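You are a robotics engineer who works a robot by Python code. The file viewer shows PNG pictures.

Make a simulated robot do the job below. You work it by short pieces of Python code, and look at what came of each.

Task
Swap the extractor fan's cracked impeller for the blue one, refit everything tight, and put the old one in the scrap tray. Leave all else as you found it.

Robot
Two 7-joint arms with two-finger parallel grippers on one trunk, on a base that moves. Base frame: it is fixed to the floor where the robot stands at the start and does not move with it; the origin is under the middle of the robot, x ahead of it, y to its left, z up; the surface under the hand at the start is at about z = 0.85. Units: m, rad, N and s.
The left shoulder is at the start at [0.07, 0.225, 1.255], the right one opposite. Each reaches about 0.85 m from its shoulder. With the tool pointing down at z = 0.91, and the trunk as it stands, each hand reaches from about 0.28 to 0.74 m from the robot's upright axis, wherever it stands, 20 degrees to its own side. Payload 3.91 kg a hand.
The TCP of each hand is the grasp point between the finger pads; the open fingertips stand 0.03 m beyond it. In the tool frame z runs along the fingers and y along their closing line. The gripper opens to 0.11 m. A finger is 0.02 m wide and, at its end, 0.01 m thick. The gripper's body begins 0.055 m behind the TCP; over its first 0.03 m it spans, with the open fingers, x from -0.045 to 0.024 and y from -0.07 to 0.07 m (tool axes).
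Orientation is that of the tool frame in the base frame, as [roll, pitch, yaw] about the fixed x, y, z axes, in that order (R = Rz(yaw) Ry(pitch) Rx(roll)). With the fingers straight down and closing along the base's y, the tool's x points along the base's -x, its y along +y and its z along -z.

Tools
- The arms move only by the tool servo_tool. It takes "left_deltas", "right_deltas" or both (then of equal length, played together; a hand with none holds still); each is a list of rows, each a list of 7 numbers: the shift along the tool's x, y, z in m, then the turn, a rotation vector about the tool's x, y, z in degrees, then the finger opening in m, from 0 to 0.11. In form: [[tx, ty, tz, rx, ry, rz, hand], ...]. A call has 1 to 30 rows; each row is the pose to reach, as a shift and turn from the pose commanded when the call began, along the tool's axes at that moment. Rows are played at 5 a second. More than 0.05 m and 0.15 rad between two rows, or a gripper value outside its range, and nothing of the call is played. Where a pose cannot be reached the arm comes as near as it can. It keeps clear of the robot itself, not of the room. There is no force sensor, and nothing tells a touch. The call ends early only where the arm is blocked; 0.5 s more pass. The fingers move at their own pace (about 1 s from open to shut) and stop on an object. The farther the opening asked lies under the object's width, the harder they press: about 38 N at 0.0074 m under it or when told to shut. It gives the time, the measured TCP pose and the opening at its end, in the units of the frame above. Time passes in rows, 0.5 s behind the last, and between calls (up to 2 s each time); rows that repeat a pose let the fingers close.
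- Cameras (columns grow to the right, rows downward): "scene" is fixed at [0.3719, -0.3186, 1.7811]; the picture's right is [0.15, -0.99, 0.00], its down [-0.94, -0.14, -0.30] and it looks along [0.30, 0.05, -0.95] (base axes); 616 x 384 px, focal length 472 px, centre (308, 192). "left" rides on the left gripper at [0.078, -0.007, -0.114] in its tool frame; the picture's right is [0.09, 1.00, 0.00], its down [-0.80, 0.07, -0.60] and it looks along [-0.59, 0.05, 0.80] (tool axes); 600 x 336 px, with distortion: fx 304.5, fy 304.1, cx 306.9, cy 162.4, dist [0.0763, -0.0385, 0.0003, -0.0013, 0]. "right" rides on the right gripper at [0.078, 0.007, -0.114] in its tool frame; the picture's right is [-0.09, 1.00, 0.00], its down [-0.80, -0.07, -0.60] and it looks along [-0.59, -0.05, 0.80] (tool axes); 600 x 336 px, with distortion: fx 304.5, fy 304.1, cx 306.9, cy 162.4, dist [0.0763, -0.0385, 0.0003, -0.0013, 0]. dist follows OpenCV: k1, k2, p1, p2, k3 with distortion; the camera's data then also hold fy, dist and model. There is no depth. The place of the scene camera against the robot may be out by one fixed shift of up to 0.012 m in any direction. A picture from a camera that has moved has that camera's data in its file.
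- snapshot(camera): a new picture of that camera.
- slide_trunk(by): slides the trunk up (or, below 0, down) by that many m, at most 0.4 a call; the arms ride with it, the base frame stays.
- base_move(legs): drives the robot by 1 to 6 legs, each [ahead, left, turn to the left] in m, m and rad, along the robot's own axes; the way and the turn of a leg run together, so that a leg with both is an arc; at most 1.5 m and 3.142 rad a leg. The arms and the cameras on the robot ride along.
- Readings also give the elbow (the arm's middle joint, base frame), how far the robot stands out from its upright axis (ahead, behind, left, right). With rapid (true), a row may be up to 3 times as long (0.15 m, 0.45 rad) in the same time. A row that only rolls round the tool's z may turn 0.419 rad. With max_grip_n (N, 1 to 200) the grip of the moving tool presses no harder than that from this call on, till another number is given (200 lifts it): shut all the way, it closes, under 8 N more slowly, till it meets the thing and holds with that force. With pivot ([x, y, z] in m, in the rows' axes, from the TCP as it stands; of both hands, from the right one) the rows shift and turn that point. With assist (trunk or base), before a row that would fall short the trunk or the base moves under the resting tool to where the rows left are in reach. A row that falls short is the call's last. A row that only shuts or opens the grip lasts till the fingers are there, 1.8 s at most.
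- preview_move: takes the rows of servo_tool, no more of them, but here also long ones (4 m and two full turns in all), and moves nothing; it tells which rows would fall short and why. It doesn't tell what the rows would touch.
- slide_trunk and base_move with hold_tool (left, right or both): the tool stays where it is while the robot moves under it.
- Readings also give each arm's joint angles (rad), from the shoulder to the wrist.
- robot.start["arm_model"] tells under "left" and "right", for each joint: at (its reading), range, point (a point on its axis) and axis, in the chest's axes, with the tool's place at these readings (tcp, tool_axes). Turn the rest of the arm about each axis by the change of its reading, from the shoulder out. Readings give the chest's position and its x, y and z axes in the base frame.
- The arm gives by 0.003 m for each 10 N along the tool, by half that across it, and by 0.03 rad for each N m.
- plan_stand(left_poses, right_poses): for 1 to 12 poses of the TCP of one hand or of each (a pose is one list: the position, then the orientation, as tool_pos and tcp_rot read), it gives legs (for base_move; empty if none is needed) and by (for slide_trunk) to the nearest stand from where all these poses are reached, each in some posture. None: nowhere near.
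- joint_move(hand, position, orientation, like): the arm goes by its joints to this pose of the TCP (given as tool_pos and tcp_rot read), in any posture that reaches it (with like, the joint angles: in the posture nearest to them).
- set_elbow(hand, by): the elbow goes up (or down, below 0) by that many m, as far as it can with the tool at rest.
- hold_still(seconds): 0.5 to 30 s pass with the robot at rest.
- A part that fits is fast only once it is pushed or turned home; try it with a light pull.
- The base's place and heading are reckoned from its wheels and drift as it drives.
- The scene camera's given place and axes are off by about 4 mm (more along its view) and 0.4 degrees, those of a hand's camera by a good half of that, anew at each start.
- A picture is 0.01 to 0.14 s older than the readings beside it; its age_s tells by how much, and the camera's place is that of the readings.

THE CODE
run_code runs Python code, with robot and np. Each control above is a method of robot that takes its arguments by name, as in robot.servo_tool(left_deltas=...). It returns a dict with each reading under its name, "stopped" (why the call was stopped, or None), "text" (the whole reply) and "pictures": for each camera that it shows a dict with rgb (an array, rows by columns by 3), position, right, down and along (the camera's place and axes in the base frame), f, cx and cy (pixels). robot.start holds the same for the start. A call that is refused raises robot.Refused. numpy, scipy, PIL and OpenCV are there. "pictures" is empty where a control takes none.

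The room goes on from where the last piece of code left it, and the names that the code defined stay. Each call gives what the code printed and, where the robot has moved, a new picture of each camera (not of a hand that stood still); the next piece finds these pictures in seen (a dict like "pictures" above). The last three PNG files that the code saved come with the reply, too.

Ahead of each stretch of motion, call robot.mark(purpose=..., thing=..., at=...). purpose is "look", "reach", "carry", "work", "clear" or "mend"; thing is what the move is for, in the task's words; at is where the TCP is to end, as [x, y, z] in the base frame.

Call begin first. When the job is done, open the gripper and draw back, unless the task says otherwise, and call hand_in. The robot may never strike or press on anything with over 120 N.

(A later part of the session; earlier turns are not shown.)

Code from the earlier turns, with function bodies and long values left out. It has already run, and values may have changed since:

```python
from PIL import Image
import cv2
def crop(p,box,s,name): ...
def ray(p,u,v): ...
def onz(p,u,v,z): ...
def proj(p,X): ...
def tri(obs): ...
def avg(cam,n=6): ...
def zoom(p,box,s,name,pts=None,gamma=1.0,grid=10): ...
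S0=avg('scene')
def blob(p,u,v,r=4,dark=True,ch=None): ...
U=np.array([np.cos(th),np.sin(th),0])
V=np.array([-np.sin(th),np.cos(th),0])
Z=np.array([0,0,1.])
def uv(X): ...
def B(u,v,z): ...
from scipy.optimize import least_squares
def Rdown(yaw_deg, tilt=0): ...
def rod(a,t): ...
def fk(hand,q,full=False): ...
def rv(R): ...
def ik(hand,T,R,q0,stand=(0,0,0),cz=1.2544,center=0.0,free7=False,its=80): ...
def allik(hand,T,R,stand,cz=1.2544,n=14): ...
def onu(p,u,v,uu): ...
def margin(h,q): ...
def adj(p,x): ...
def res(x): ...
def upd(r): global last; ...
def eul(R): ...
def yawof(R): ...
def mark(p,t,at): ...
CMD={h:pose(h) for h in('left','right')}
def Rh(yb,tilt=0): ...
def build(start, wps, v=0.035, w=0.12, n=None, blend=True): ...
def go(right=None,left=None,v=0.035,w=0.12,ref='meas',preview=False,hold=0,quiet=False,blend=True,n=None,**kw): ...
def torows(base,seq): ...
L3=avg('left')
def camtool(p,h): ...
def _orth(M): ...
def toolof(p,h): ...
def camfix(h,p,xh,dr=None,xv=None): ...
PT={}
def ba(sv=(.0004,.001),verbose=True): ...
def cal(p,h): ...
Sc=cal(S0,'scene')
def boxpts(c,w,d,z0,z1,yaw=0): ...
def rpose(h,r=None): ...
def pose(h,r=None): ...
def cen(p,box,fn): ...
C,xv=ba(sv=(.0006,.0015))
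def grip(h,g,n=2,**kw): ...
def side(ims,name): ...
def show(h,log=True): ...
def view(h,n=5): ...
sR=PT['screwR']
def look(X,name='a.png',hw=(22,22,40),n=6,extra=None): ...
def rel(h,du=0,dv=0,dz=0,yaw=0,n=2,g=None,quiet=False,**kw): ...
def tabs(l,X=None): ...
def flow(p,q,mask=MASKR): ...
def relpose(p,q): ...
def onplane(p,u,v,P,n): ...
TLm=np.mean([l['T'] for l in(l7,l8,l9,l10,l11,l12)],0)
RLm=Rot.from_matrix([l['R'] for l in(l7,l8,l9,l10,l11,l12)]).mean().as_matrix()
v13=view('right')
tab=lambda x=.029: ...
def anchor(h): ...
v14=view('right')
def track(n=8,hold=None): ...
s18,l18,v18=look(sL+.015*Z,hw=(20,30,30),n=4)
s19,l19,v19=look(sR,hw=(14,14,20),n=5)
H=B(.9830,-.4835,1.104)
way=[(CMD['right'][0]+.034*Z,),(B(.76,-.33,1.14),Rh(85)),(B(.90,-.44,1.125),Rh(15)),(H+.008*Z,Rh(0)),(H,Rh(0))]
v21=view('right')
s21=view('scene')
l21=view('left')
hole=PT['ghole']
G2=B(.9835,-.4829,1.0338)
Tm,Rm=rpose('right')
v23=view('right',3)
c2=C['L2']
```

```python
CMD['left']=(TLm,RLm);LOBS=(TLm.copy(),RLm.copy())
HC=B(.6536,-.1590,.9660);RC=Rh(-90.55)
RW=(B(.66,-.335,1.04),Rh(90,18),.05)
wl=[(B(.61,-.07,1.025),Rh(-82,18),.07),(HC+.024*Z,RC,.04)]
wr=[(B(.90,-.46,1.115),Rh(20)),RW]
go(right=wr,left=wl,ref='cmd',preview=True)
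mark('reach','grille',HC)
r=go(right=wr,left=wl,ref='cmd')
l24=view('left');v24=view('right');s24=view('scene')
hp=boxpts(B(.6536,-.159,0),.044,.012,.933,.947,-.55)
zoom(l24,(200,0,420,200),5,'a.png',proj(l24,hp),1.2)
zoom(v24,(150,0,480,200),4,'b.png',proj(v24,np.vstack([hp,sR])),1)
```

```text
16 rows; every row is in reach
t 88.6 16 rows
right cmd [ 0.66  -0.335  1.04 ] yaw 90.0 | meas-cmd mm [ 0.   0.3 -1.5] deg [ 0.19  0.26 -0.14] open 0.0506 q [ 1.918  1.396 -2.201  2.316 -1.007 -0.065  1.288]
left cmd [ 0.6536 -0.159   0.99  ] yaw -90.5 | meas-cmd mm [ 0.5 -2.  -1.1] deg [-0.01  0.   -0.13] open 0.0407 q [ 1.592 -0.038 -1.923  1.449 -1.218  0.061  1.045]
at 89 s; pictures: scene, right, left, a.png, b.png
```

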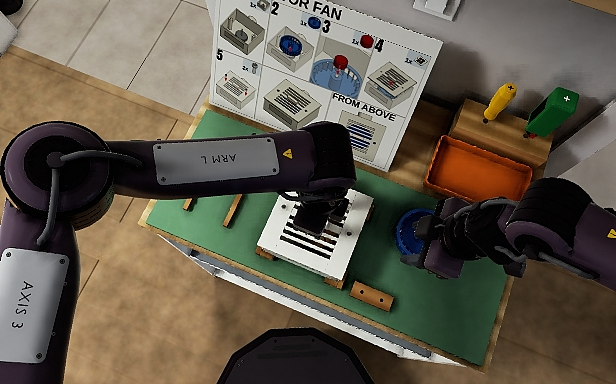

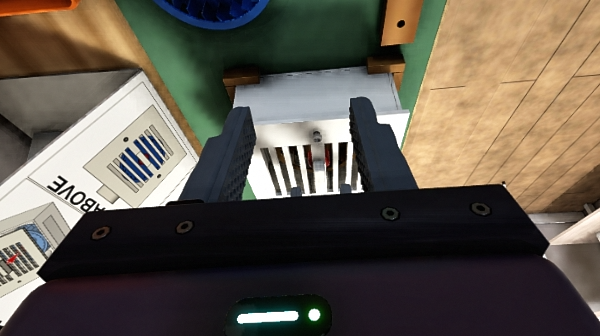

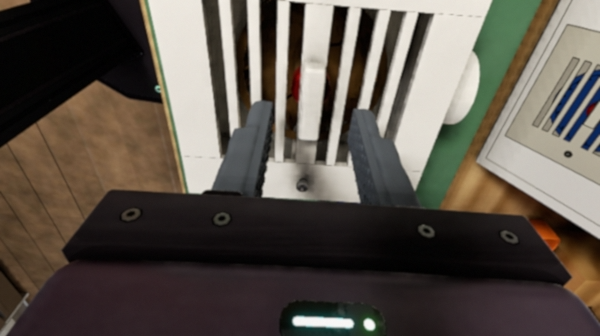

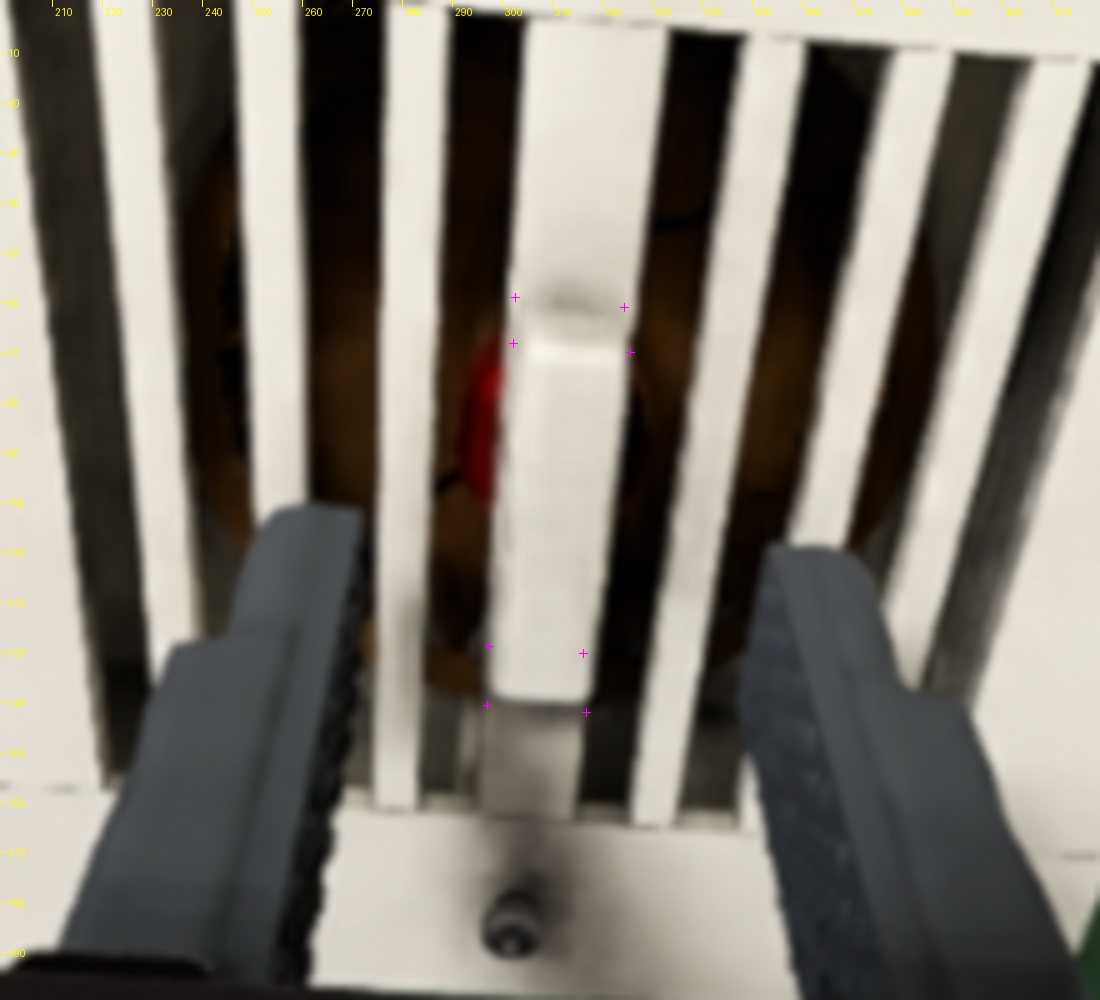

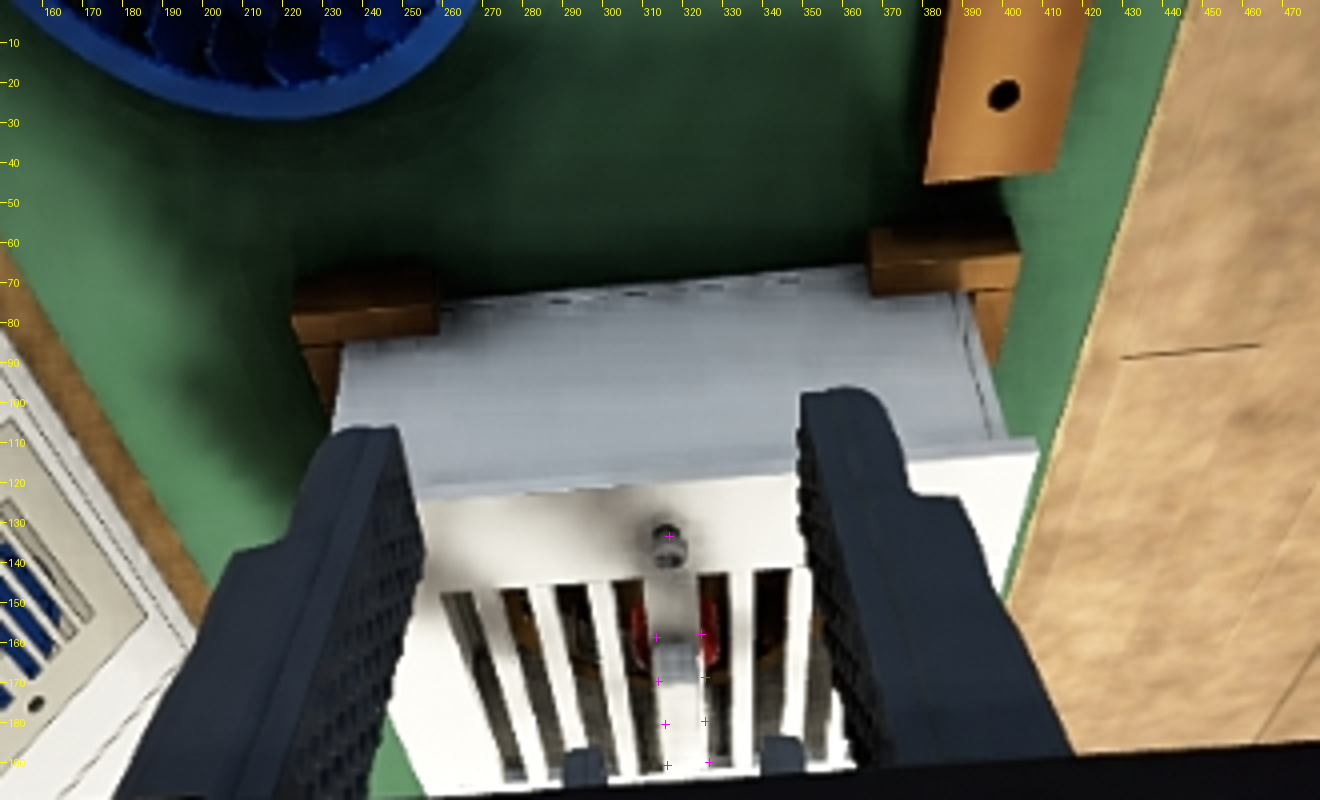

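```python
HC=B(.6537,-.1570,.9662)
mark('reach','grille',HC)
r=go(left=[(HC,RC,.028)],ref='cmd',n=4)
l25=view('left',3)
r=grip('left',0.0,n=1);show('left')
l26=view('left',3);v26=view('right',3);s26=view('scene',4)
mark('carry','grille',HC+.008*Z)
r=rel('left',0,0,8,n=3)
l27=view('left',3);v27=view('right',3);s27=view('scene',4)
side([zoom(v,(215,50,415,200),3.9,None) for v in(v26,v27)],'a.png')
side([zoom(v,(200,20,420,200),3.5,None) for v in(l25,l27)],'b.png')
```

```text
t 89.7 4 rows
left cmd [ 0.6537 -0.157   0.9662] yaw -90.5 | meas-cmd mm [ 0.2 -1.6 -0.7] deg [ 0.13  0.19 -0.07] open 0.0282 q [ 1.56  -0.056 -1.97   1.412 -1.175  0.049  1.031]
t 90.5 opening 0.0112
left cmd [ 0.6537 -0.157   0.9662] yaw -90.5 | meas-cmd mm [ 0.3 -1.  -1. ] deg [ 0.14  0.24 -0.09] open 0.0112 q [ 1.56  -0.054 -1.97   1.412 -1.175  0.049  1.03 ]
t 91.4 3 rows
left cmd [ 0.6537 -0.157   0.9742] yaw -90.5 | meas-cmd mm [ 0.4 -1.7 -0.8] deg [ 0.1   0.23 -0.11] open 0.0112 q [ 1.573 -0.051 -1.958  1.424 -1.189  0.056  1.037]
at 91 s; pictures: scene, left, a.png, b.png
```

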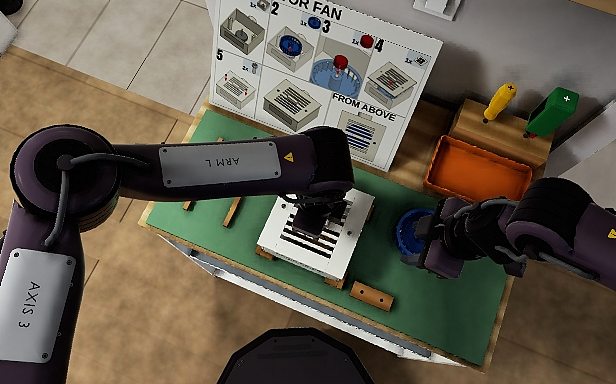

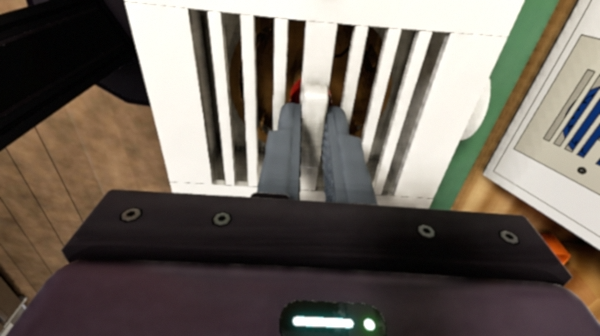

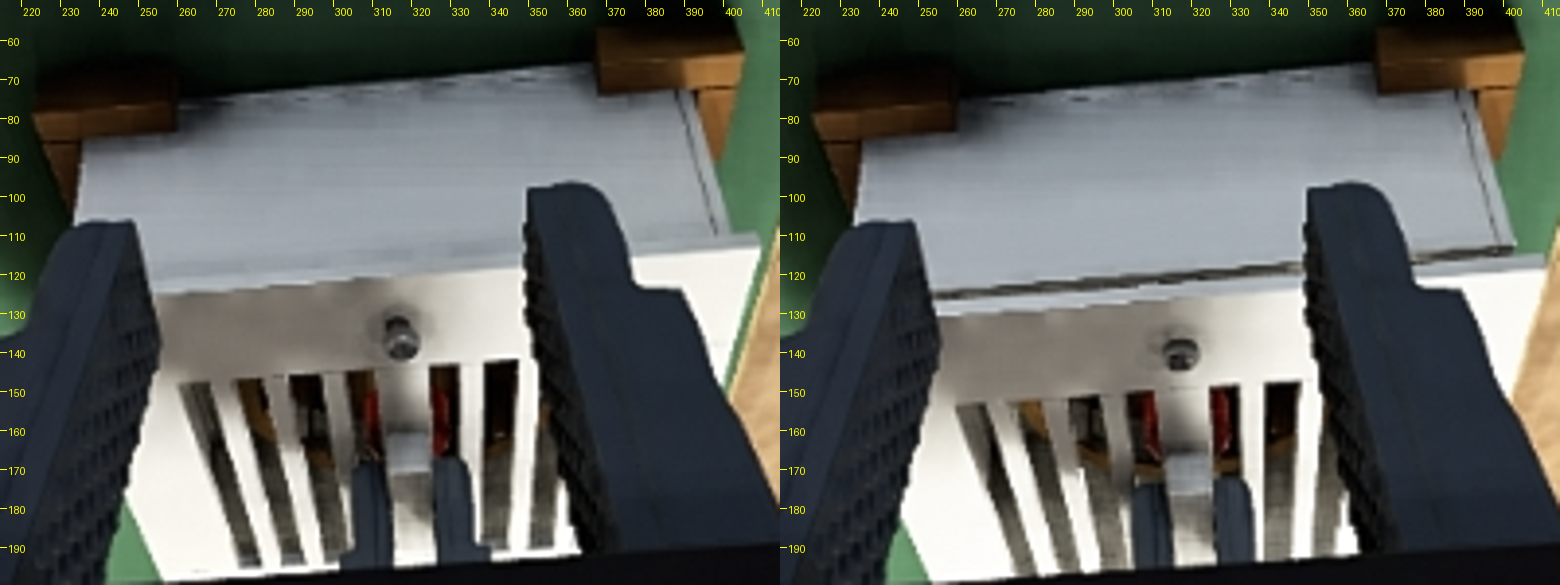

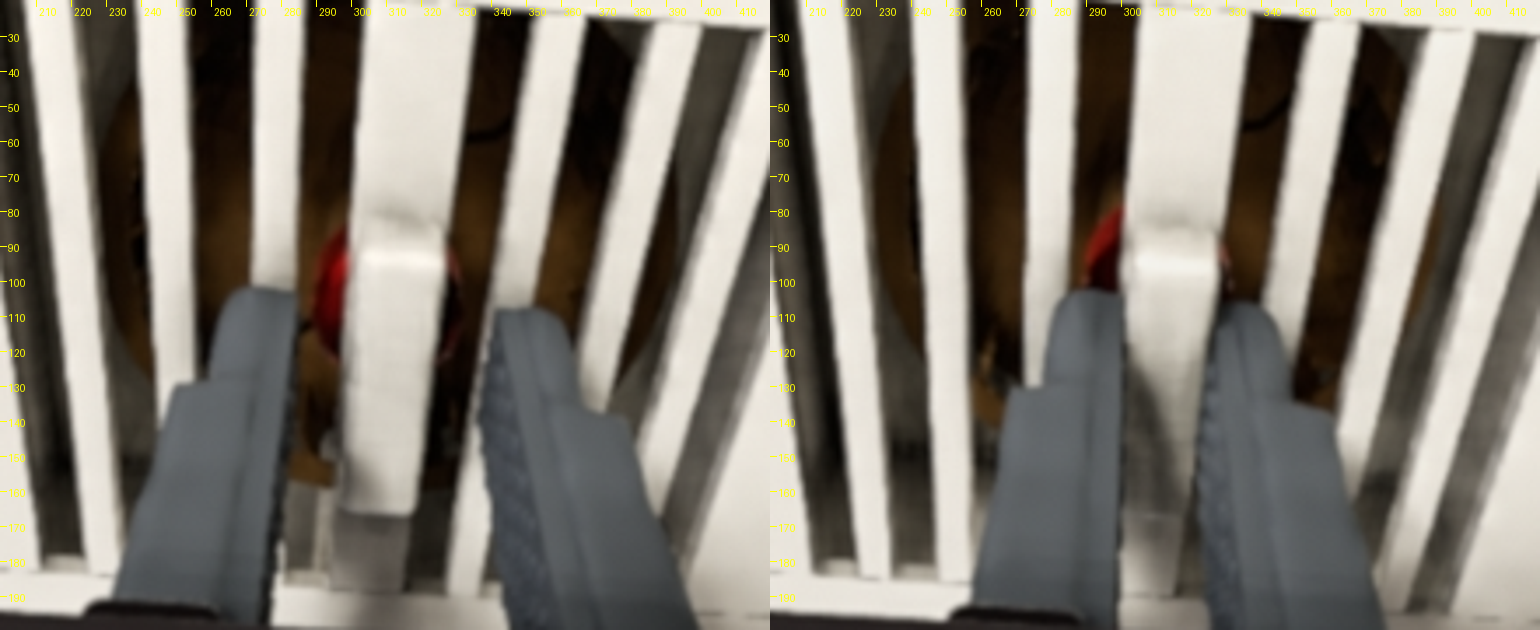

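```python
CSEAT=(HC.copy(),RC.copy())
HR=B(.680,.0595,.9662-.9335+.8665)
mark('carry','grille to the rails',HR)
r=go(left=[(HC+.045*Z,),(B(.678,.045,1.005),),(HR+B(0,0,.07),),(HR+.012*Z,)],ref='cmd',v=.022)
l28=view('left',3);v28=view('right',6);s28=view('scene',8)
zoom(s28,(150,120,400,300),6,'a.png',gamma=.8)
zoom(v28,(215,50,415,200),7,'b.png',gamma=.7)
```

```text
t 95.3 18 rows
left cmd [0.68   0.0595 0.9112] yaw -90.5 | meas-cmd mm [ 1.6 -1.8  2.3] deg [ 0.11  0.24 -0.04] open 0.0112 q [ 1.518  0.267 -2.135  1.206 -1.009  0.147  0.548]
at 95 s; pictures: scene, left, a.png, b.png
```

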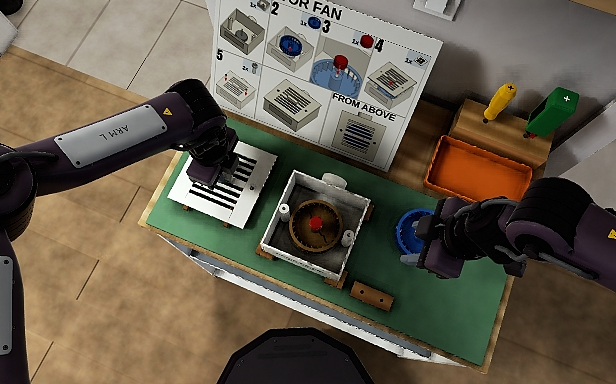

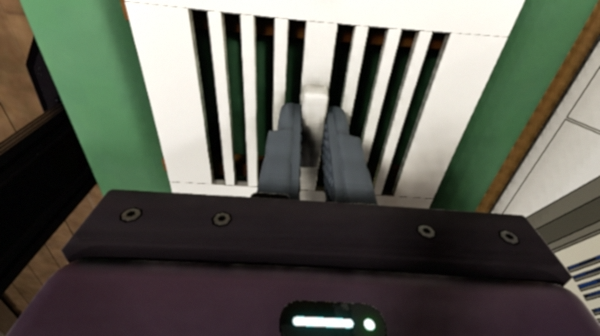

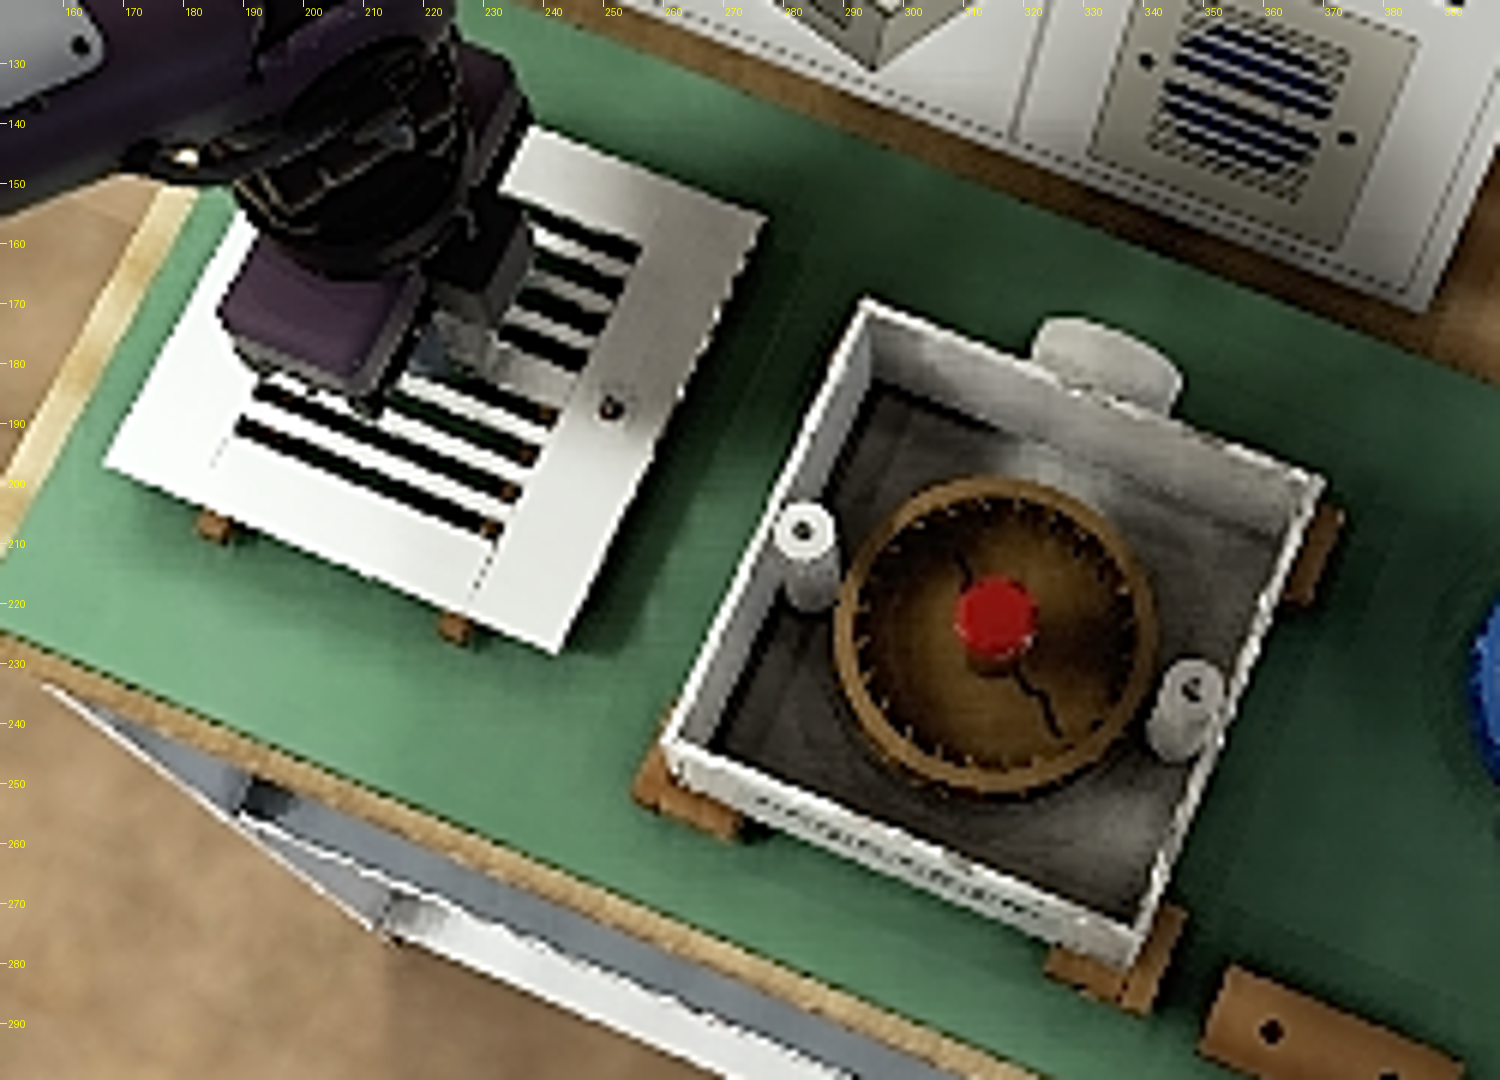

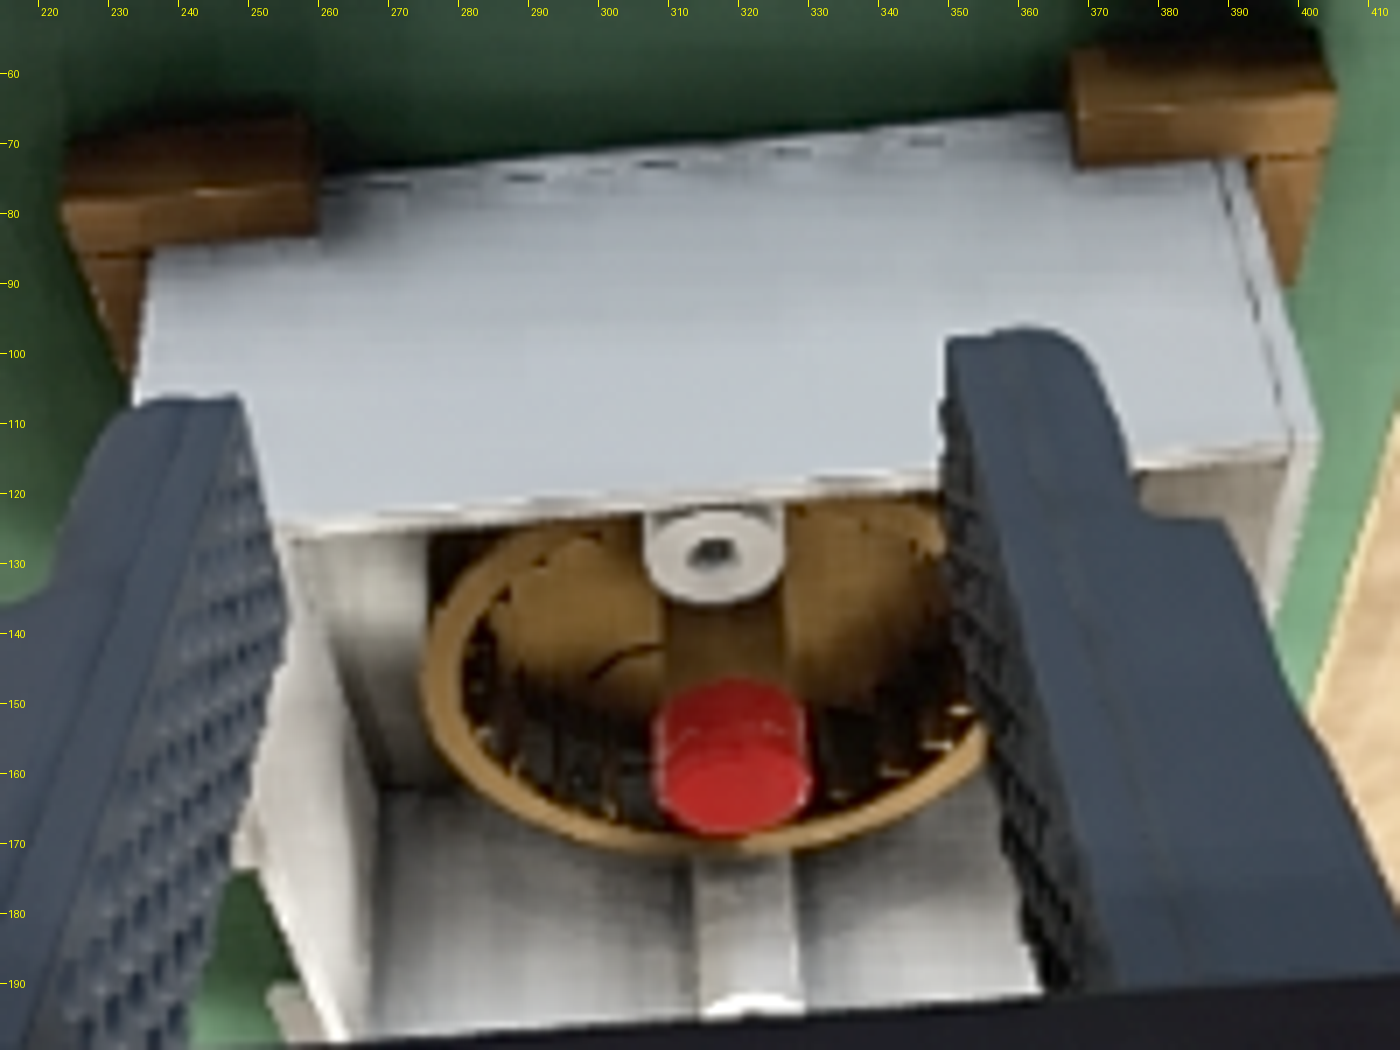

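```python
X,e=tri([(s28,315.5,222.3),(v28,319.3,162)]);print('cap top',uv(X),e);cap=X
X,e=tri([(s28,348.2,234.5),(v28,316.3,128.2)]);print('bossR',uv(X),e);bossR=X
print('bossL',uv(onz(s28,283.3,208,bossR[2])))
def circ(c,r,n=24): 
    t=np.linspace(0,2*np.pi,n,endpoint=False);return c+r*(np.cos(t)[:,None]*U+np.sin(t)[:,None]*V)
def fitcirc(obs,c0,r0,fixz=False):
    def f(x):
        r=[]
        for p,u,v in obs:
            P=onz(p,u,v,c0[2] if fixz else x[2]);r.append(np.linalg.norm((P-x[:3])[:2])-x[3])
        return np.r_[r,(x[2]-c0[2])*(1 if fixz else 1e-3)]
    s=least_squares(f,np.r_[c0,r0],x_scale=.001);return s.x[:3],s.x[3],np.abs(s.fun).max()
c,r_,e=fitcirc([(s28,288.3,225),(s28,342.5,225.5),(s28,315,198.8),(s28,315,251.8),(v28,275,146),(v28,318,171.8),(v28,290,167),(v28,349,163.5)],cap-.01*Z,.05);print('rim',uv(c),r_,e);rim=c
pts=np.vstack([circ(cap,.012,12),circ(cap-.014*Z,.012,12),circ(rim,r_)])
side([zoom(v28,(270,110,370,190),8,None,proj(v28,pts),.7),zoom(s28,(280,190,350,260),9,None,proj(s28,pts),.7)],'a.png')
hub=PT['hub'];print('blue hub',uv(hub))
cR0=C['R0']
c,r_,e=fitcirc([(Sc,396.5,233),(Sc,449.2,234),(Sc,423,207.8),(Sc,423,259.7),(cR0,252,178),(cR0,321,177),(cR0,287,153.2)],hub-.005*Z,.05);print('blue rim',uv(c),r_,e)
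pts=np.vstack([circ(hub,.0105,12),circ(hub*[1,1,0]+.856*Z,.0105,12),circ(c,r_),circ(c*[1,1,0]+.852*Z,r_)])
zoom(cR0,(240,130,330,200),12,'b.png',proj(cR0,pts),.7)
```

```text
cap top [ 0.6536 -0.1587  0.9221] [0.0001 0.0001]
bossR [ 0.6534 -0.2243  0.9284] [0. 0.]
bossL [ 0.6546 -0.0924  0.9284]
rim [ 0.6533 -0.159   0.9017] 0.05226839679317409 0.0008527049997765351
blue hub [ 0.7227 -0.3589  0.8914]
blue rim [ 0.7235 -0.3588  0.8817] 0.052328329858989504 0.000506993839091037
at 95 s; pictures: a.png, b.png
```

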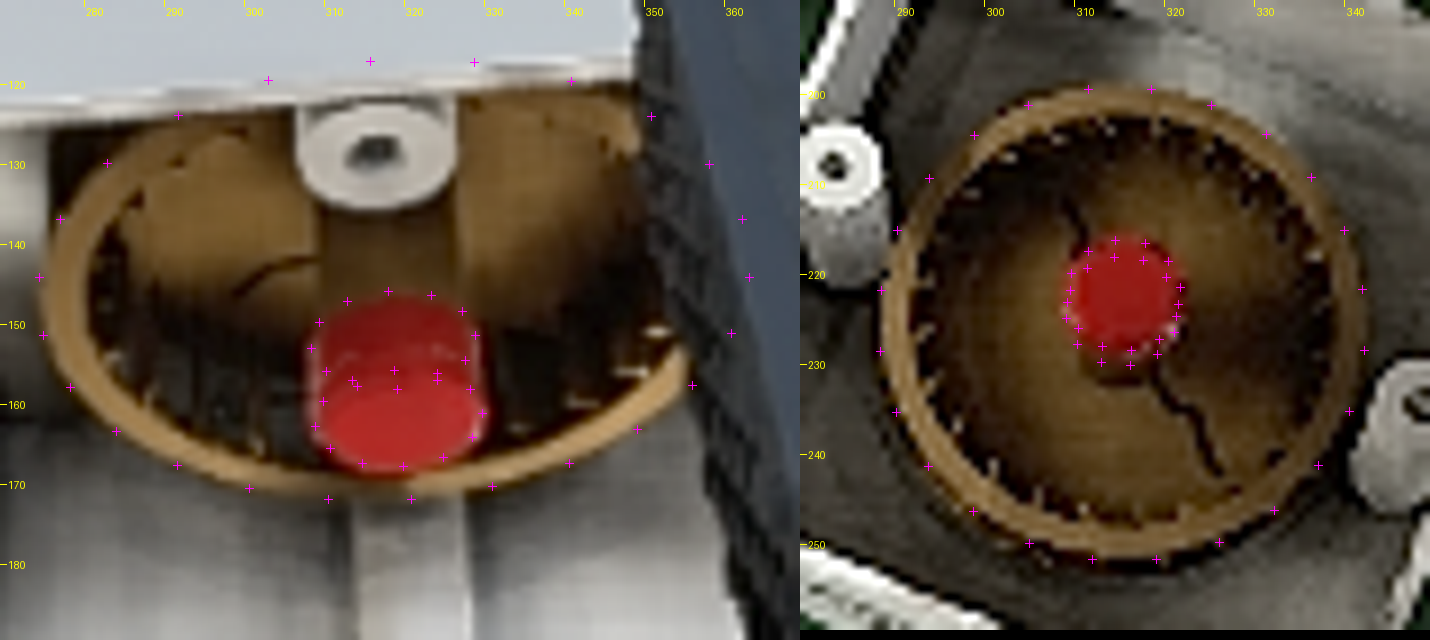

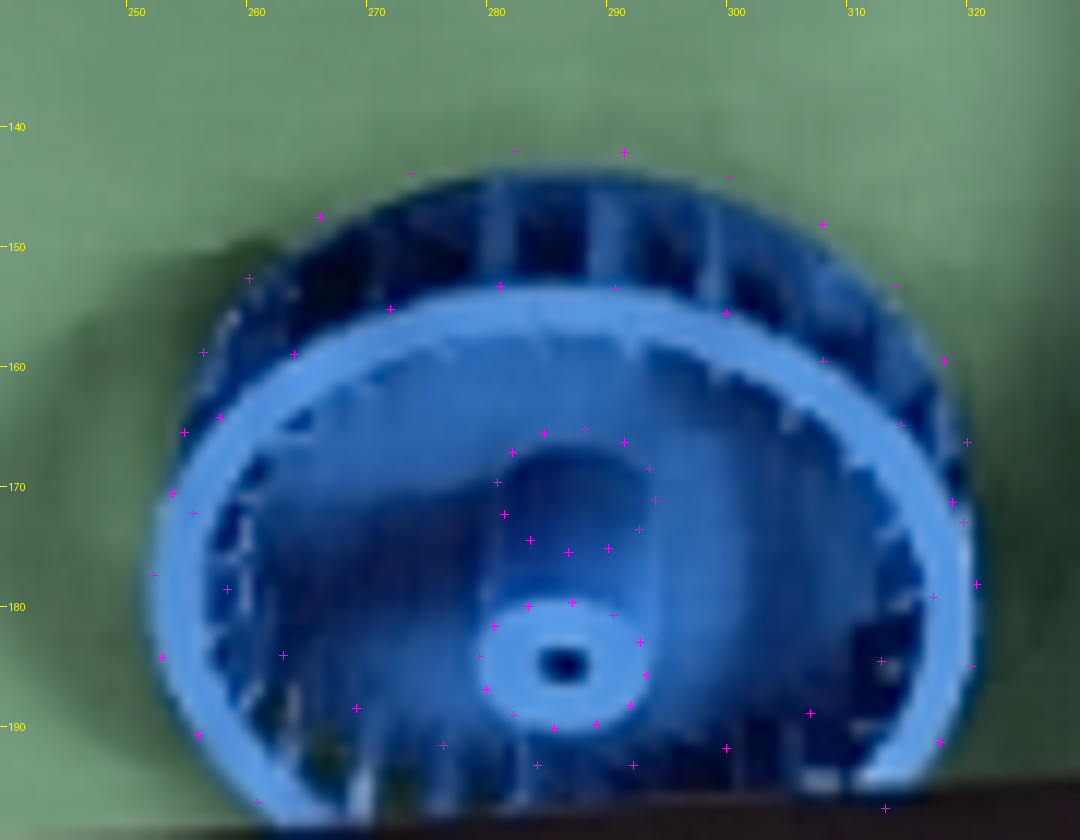

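```python
RI=Rh(90)
AX=B(.6537,-.1587,0)
mark('reach','red cap',AX+.941*Z)
r=go(right=[(B(.655,-.20,1.0),Rh(90,4)),(AX+.968*Z,RI,.044)],ref='cmd')
v29=view('right',6)
pts=np.vstack([circ(cap,.0125,12),circ(rim,.0523),bossR])
zoom(v29,(200,0,420,200),5.5,'a.png',proj(v29,pts),.7)
```

```text
t 98.0 8 rows
right cmd [ 0.6537 -0.1587  0.968 ] yaw 90.0 | meas-cmd mm [-0.2  0.6 -2. ] deg [ 0.38 -0.03 -0.15] open 0.0449 q [ 1.63   0.382 -2.051  1.772 -1.103 -0.04   1.81 ]
at 98 s; pictures: scene, right, a.png
```

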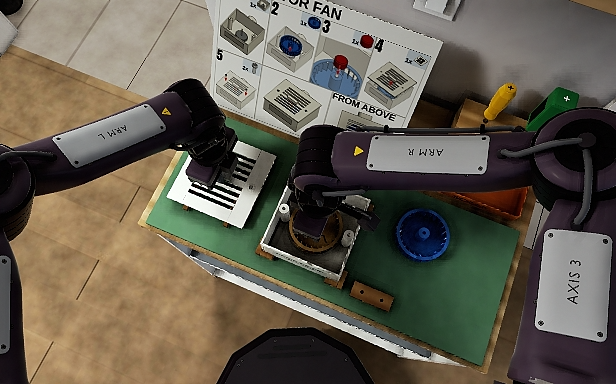

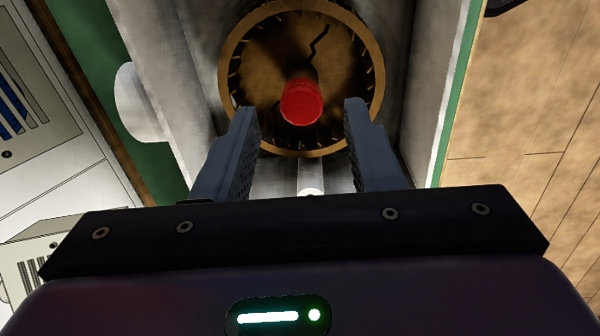

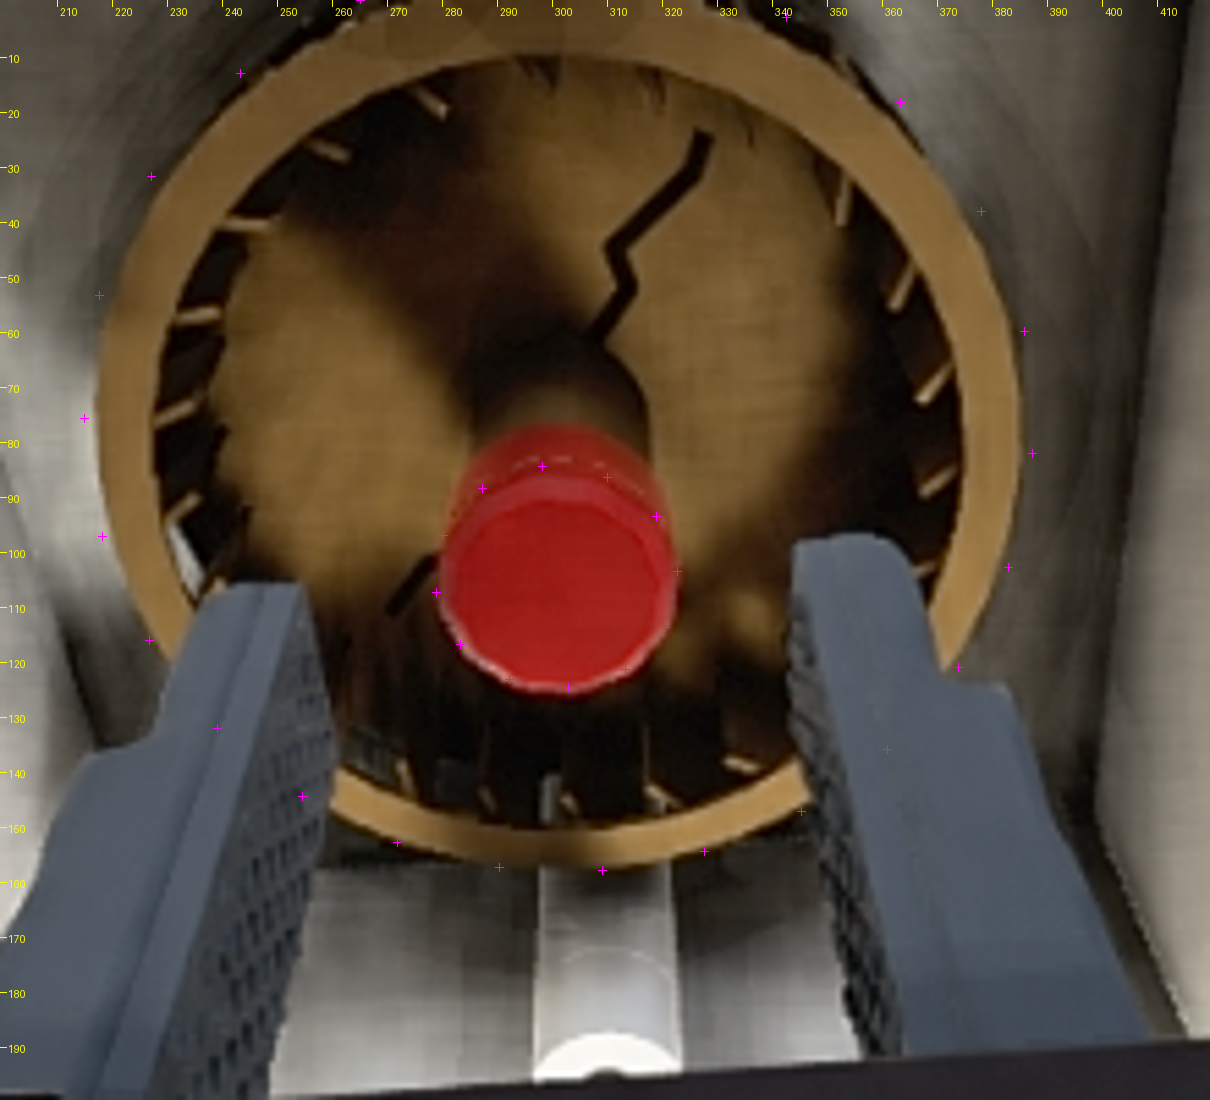

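```python
mark('reach','red cap',AX+.9425*Z)
r=go(right=[(AX+.9425*Z,RI,.038)],ref='cmd',n=4)
v30=view('right',3)
r=grip('right',0.0,n=1);show('right')
v31=view('right',3);s31=view('scene',3)
CAPSEAT=CMD['right']
mark('work','red cap',AX+.949*Z)
r=rel('right',0,0,6,n=3)
v32=view('right',3);s32=view('scene',3)
side([zoom(v,(200,20,420,200),2.5,None,gamma=.7) for v in(v30,v31,v32)],'a.png')
side([zoom(v,(240,220,380,300),5.5,None,gamma=.8) for v in(s31,s32)],'b.png')
```

```text
t 99.3 4 rows
right cmd [ 0.6537 -0.1587  0.9425] yaw 90.0 | meas-cmd mm [ 0.4  0.6 -0.2] deg [ 0.35  0.04 -0.15] open 0.039 q [ 1.578  0.365 -2.072  1.724 -1.068 -0.07   1.78 ]
t 100.1 opening 0.0241
right cmd [ 0.6537 -0.1587  0.9425] yaw 90.0 | meas-cmd mm [ 0.3  0.5 -0.1] deg [ 0.22  0.16 -0.18] open 0.0241 q [ 1.578  0.367 -2.072  1.723 -1.07  -0.068  1.78 ]
t 100.9 3 rows
right cmd [ 0.6537 -0.1587  0.9485] yaw 90.0 | meas-cmd mm [-0.4 -0.1 -4.2] deg [ 0.25  0.28 -0.19] open 0.0239 q [ 1.583  0.37  -2.068  1.731 -1.075 -0.066  1.784]
at 101 s; pictures: scene, right, a.png, b.png
```

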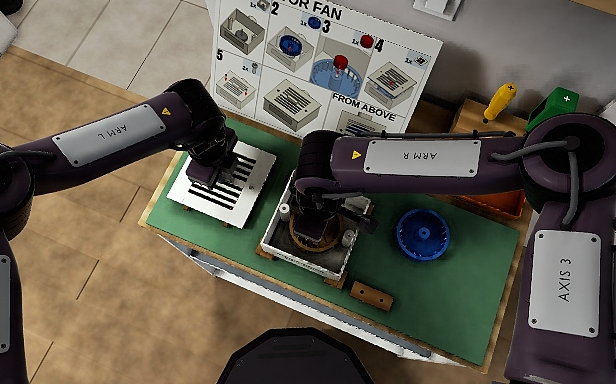

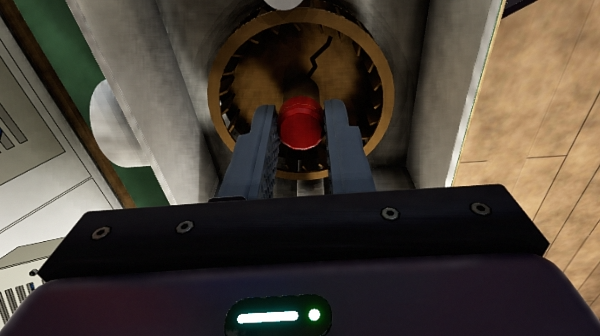

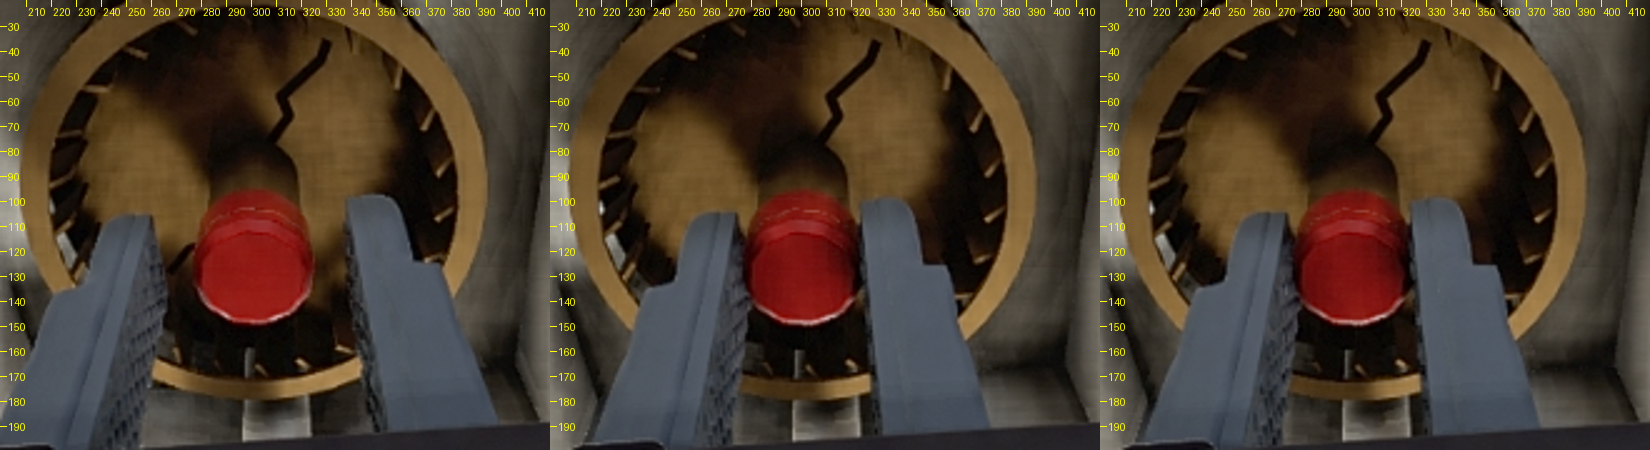

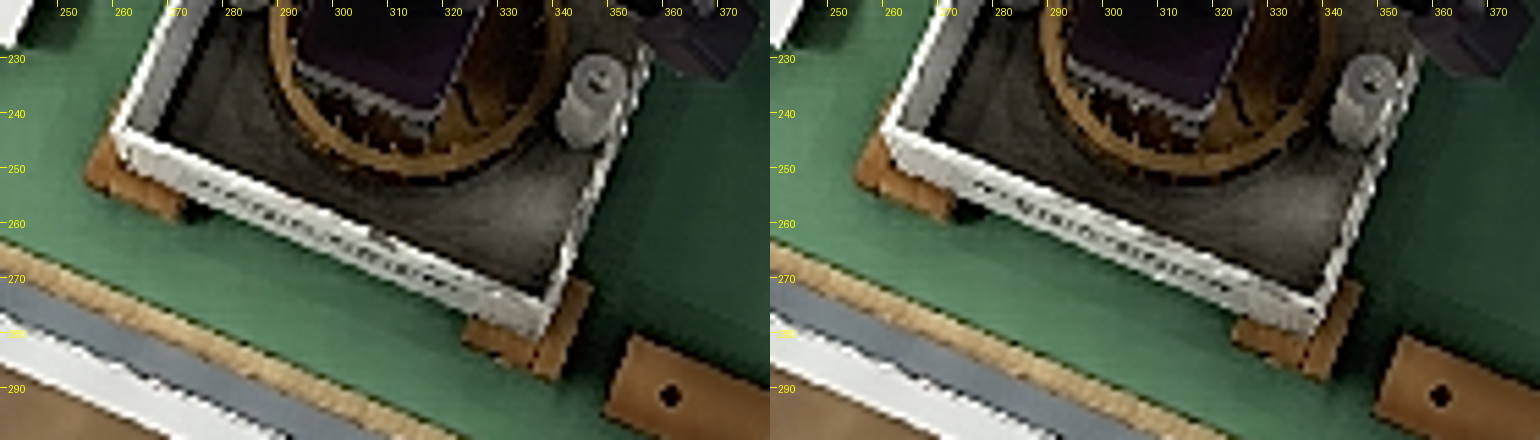

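```python
def regshift(p,q,box):
    a=cv2.cvtColor(p['rgb'],cv2.COLOR_RGB2GRAY).astype(np.float32);b=cv2.cvtColor(q['rgb'],cv2.COLOR_RGB2GRAY).astype(np.float32)
    a=a[box[1]:box[3],box[0]:box[2]];W=np.array([[1,0,box[0]],[0,1,box[1]]],np.float32)
    try:
        cc,W=cv2.findTransformECC(a,b,W,cv2.MOTION_TRANSLATION,(3,100,1e-5),None,3);return np.round(W[:,2]-box[:2],2),round(cc,3)
    except Exception as e: return None
for n,b in[('sheet',(5,60,80,190)),('crack',(295,30,345,80)),('duct',(85,75,150,170)),('floor',(500,20,590,180)),('bench edge',(455,20,500,120)),('cap',(280,95,322,150))]:print(n,regshift(v31,v32,b))
for n,b in[('front wall',(275,250,325,274)),('boss R',(342,228,354,247)),('boss L',(277,202,290,220)),('duct',(320,168,345,178)),('block',(350,280,395,312)),('hand',(296,222,325,243)),('FL corner',(258,236,272,248)),('BL',(288,166,302,180))]:print(n,regshift(s31,s32,b),regshift(s28,s31,b))
P=B(.62,-.16,.92);print(proj(s31,P+.001*Z)-proj(s31,P));P=B(.83,-.1,.87);print(proj(v31,P),proj(v31,P-.001*Z)-proj(v31,P))
```

```text
sheet (array([ 1.97, -0.28]), 0.998)
crack (array([-0.01,  0.06]), 0.998)
duct (array([ 0.05, -0.04]), 0.986)
floor (array([-0.45,  0.15]), 0.996)
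bench edge (array([-0.32, -0.62]), 0.963)
cap (array([ 0.05, -0.15]), 0.982)
front wall (array([0.63, 0.09]), 0.986) (array([-0.18, -0.04]), 0.994)
boss R (array([ 0.26, -0.35]), 0.944) (array([-0.27,  0.54]), 0.894)
boss L (array([ 0.3 , -0.15]), 0.965) (array([-0.  ,  0.02]), 0.976)
duct (array([ 0.68, -0.73]), 0.993) None
block (array([0.  , 0.01]), 0.997) (array([-0.01,  0.02]), 0.996)
hand (array([ 0.44, -0.28]), 0.977) None
FL corner (array([ 0.23, -0.26]), 0.989) (array([ 0.03, -0.02]), 0.996)
BL (array([ 0.45, -0.79]), 0.974) (array([-0.85,  0.36]), 0.648)
[ 0.0062 -0.1144]
[ 80.0339 177.1657] [ 0.7766 -0.832 ]
at 101 s; pictures: none, as the robot has not moved
```

```python
r=go(right=[CAPSEAT],ref='cmd',n=2)
v33=view('right',3);s33=view('scene',3)
for n,b in[('sheet',(5,60,80,190)),('crack',(295,30,345,80))]:print(n,regshift(v31,v33,b))
a=zoom(v13,(500,150,600,260),8,None,grid=0).rotate(-120,Image.BICUBIC);b=zoom(v14,(510,170,600,280),8,None,grid=0).rotate(-120,Image.BICUBIC);side([a,b],'a.png')
a=zoom(L3,(470,135,600,230),7,None,grid=0).rotate(180);b=zoom(S0,(305,25,380,100),9,None,grid=0);side([a,b],'b.png')
zoom(L3,(505,15,600,135),8,None,grid=0).rotate(180).save('c.png')
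```

```text
t 101.5 2 rows
right cmd [ 0.6537 -0.1587  0.9425] yaw 90.0 | meas-cmd mm [ 0.  -0.7  0.2] deg [ 0.16  0.21 -0.18] open 0.0239 q [ 1.576  0.367 -2.068  1.723 -1.072 -0.068  1.778]
sheet (array([0.96, 0.58]), 0.999)
crack (array([-0.05,  0.12]), 0.999)
at 102 s; pictures: scene, a.png, b.png, c.png
```

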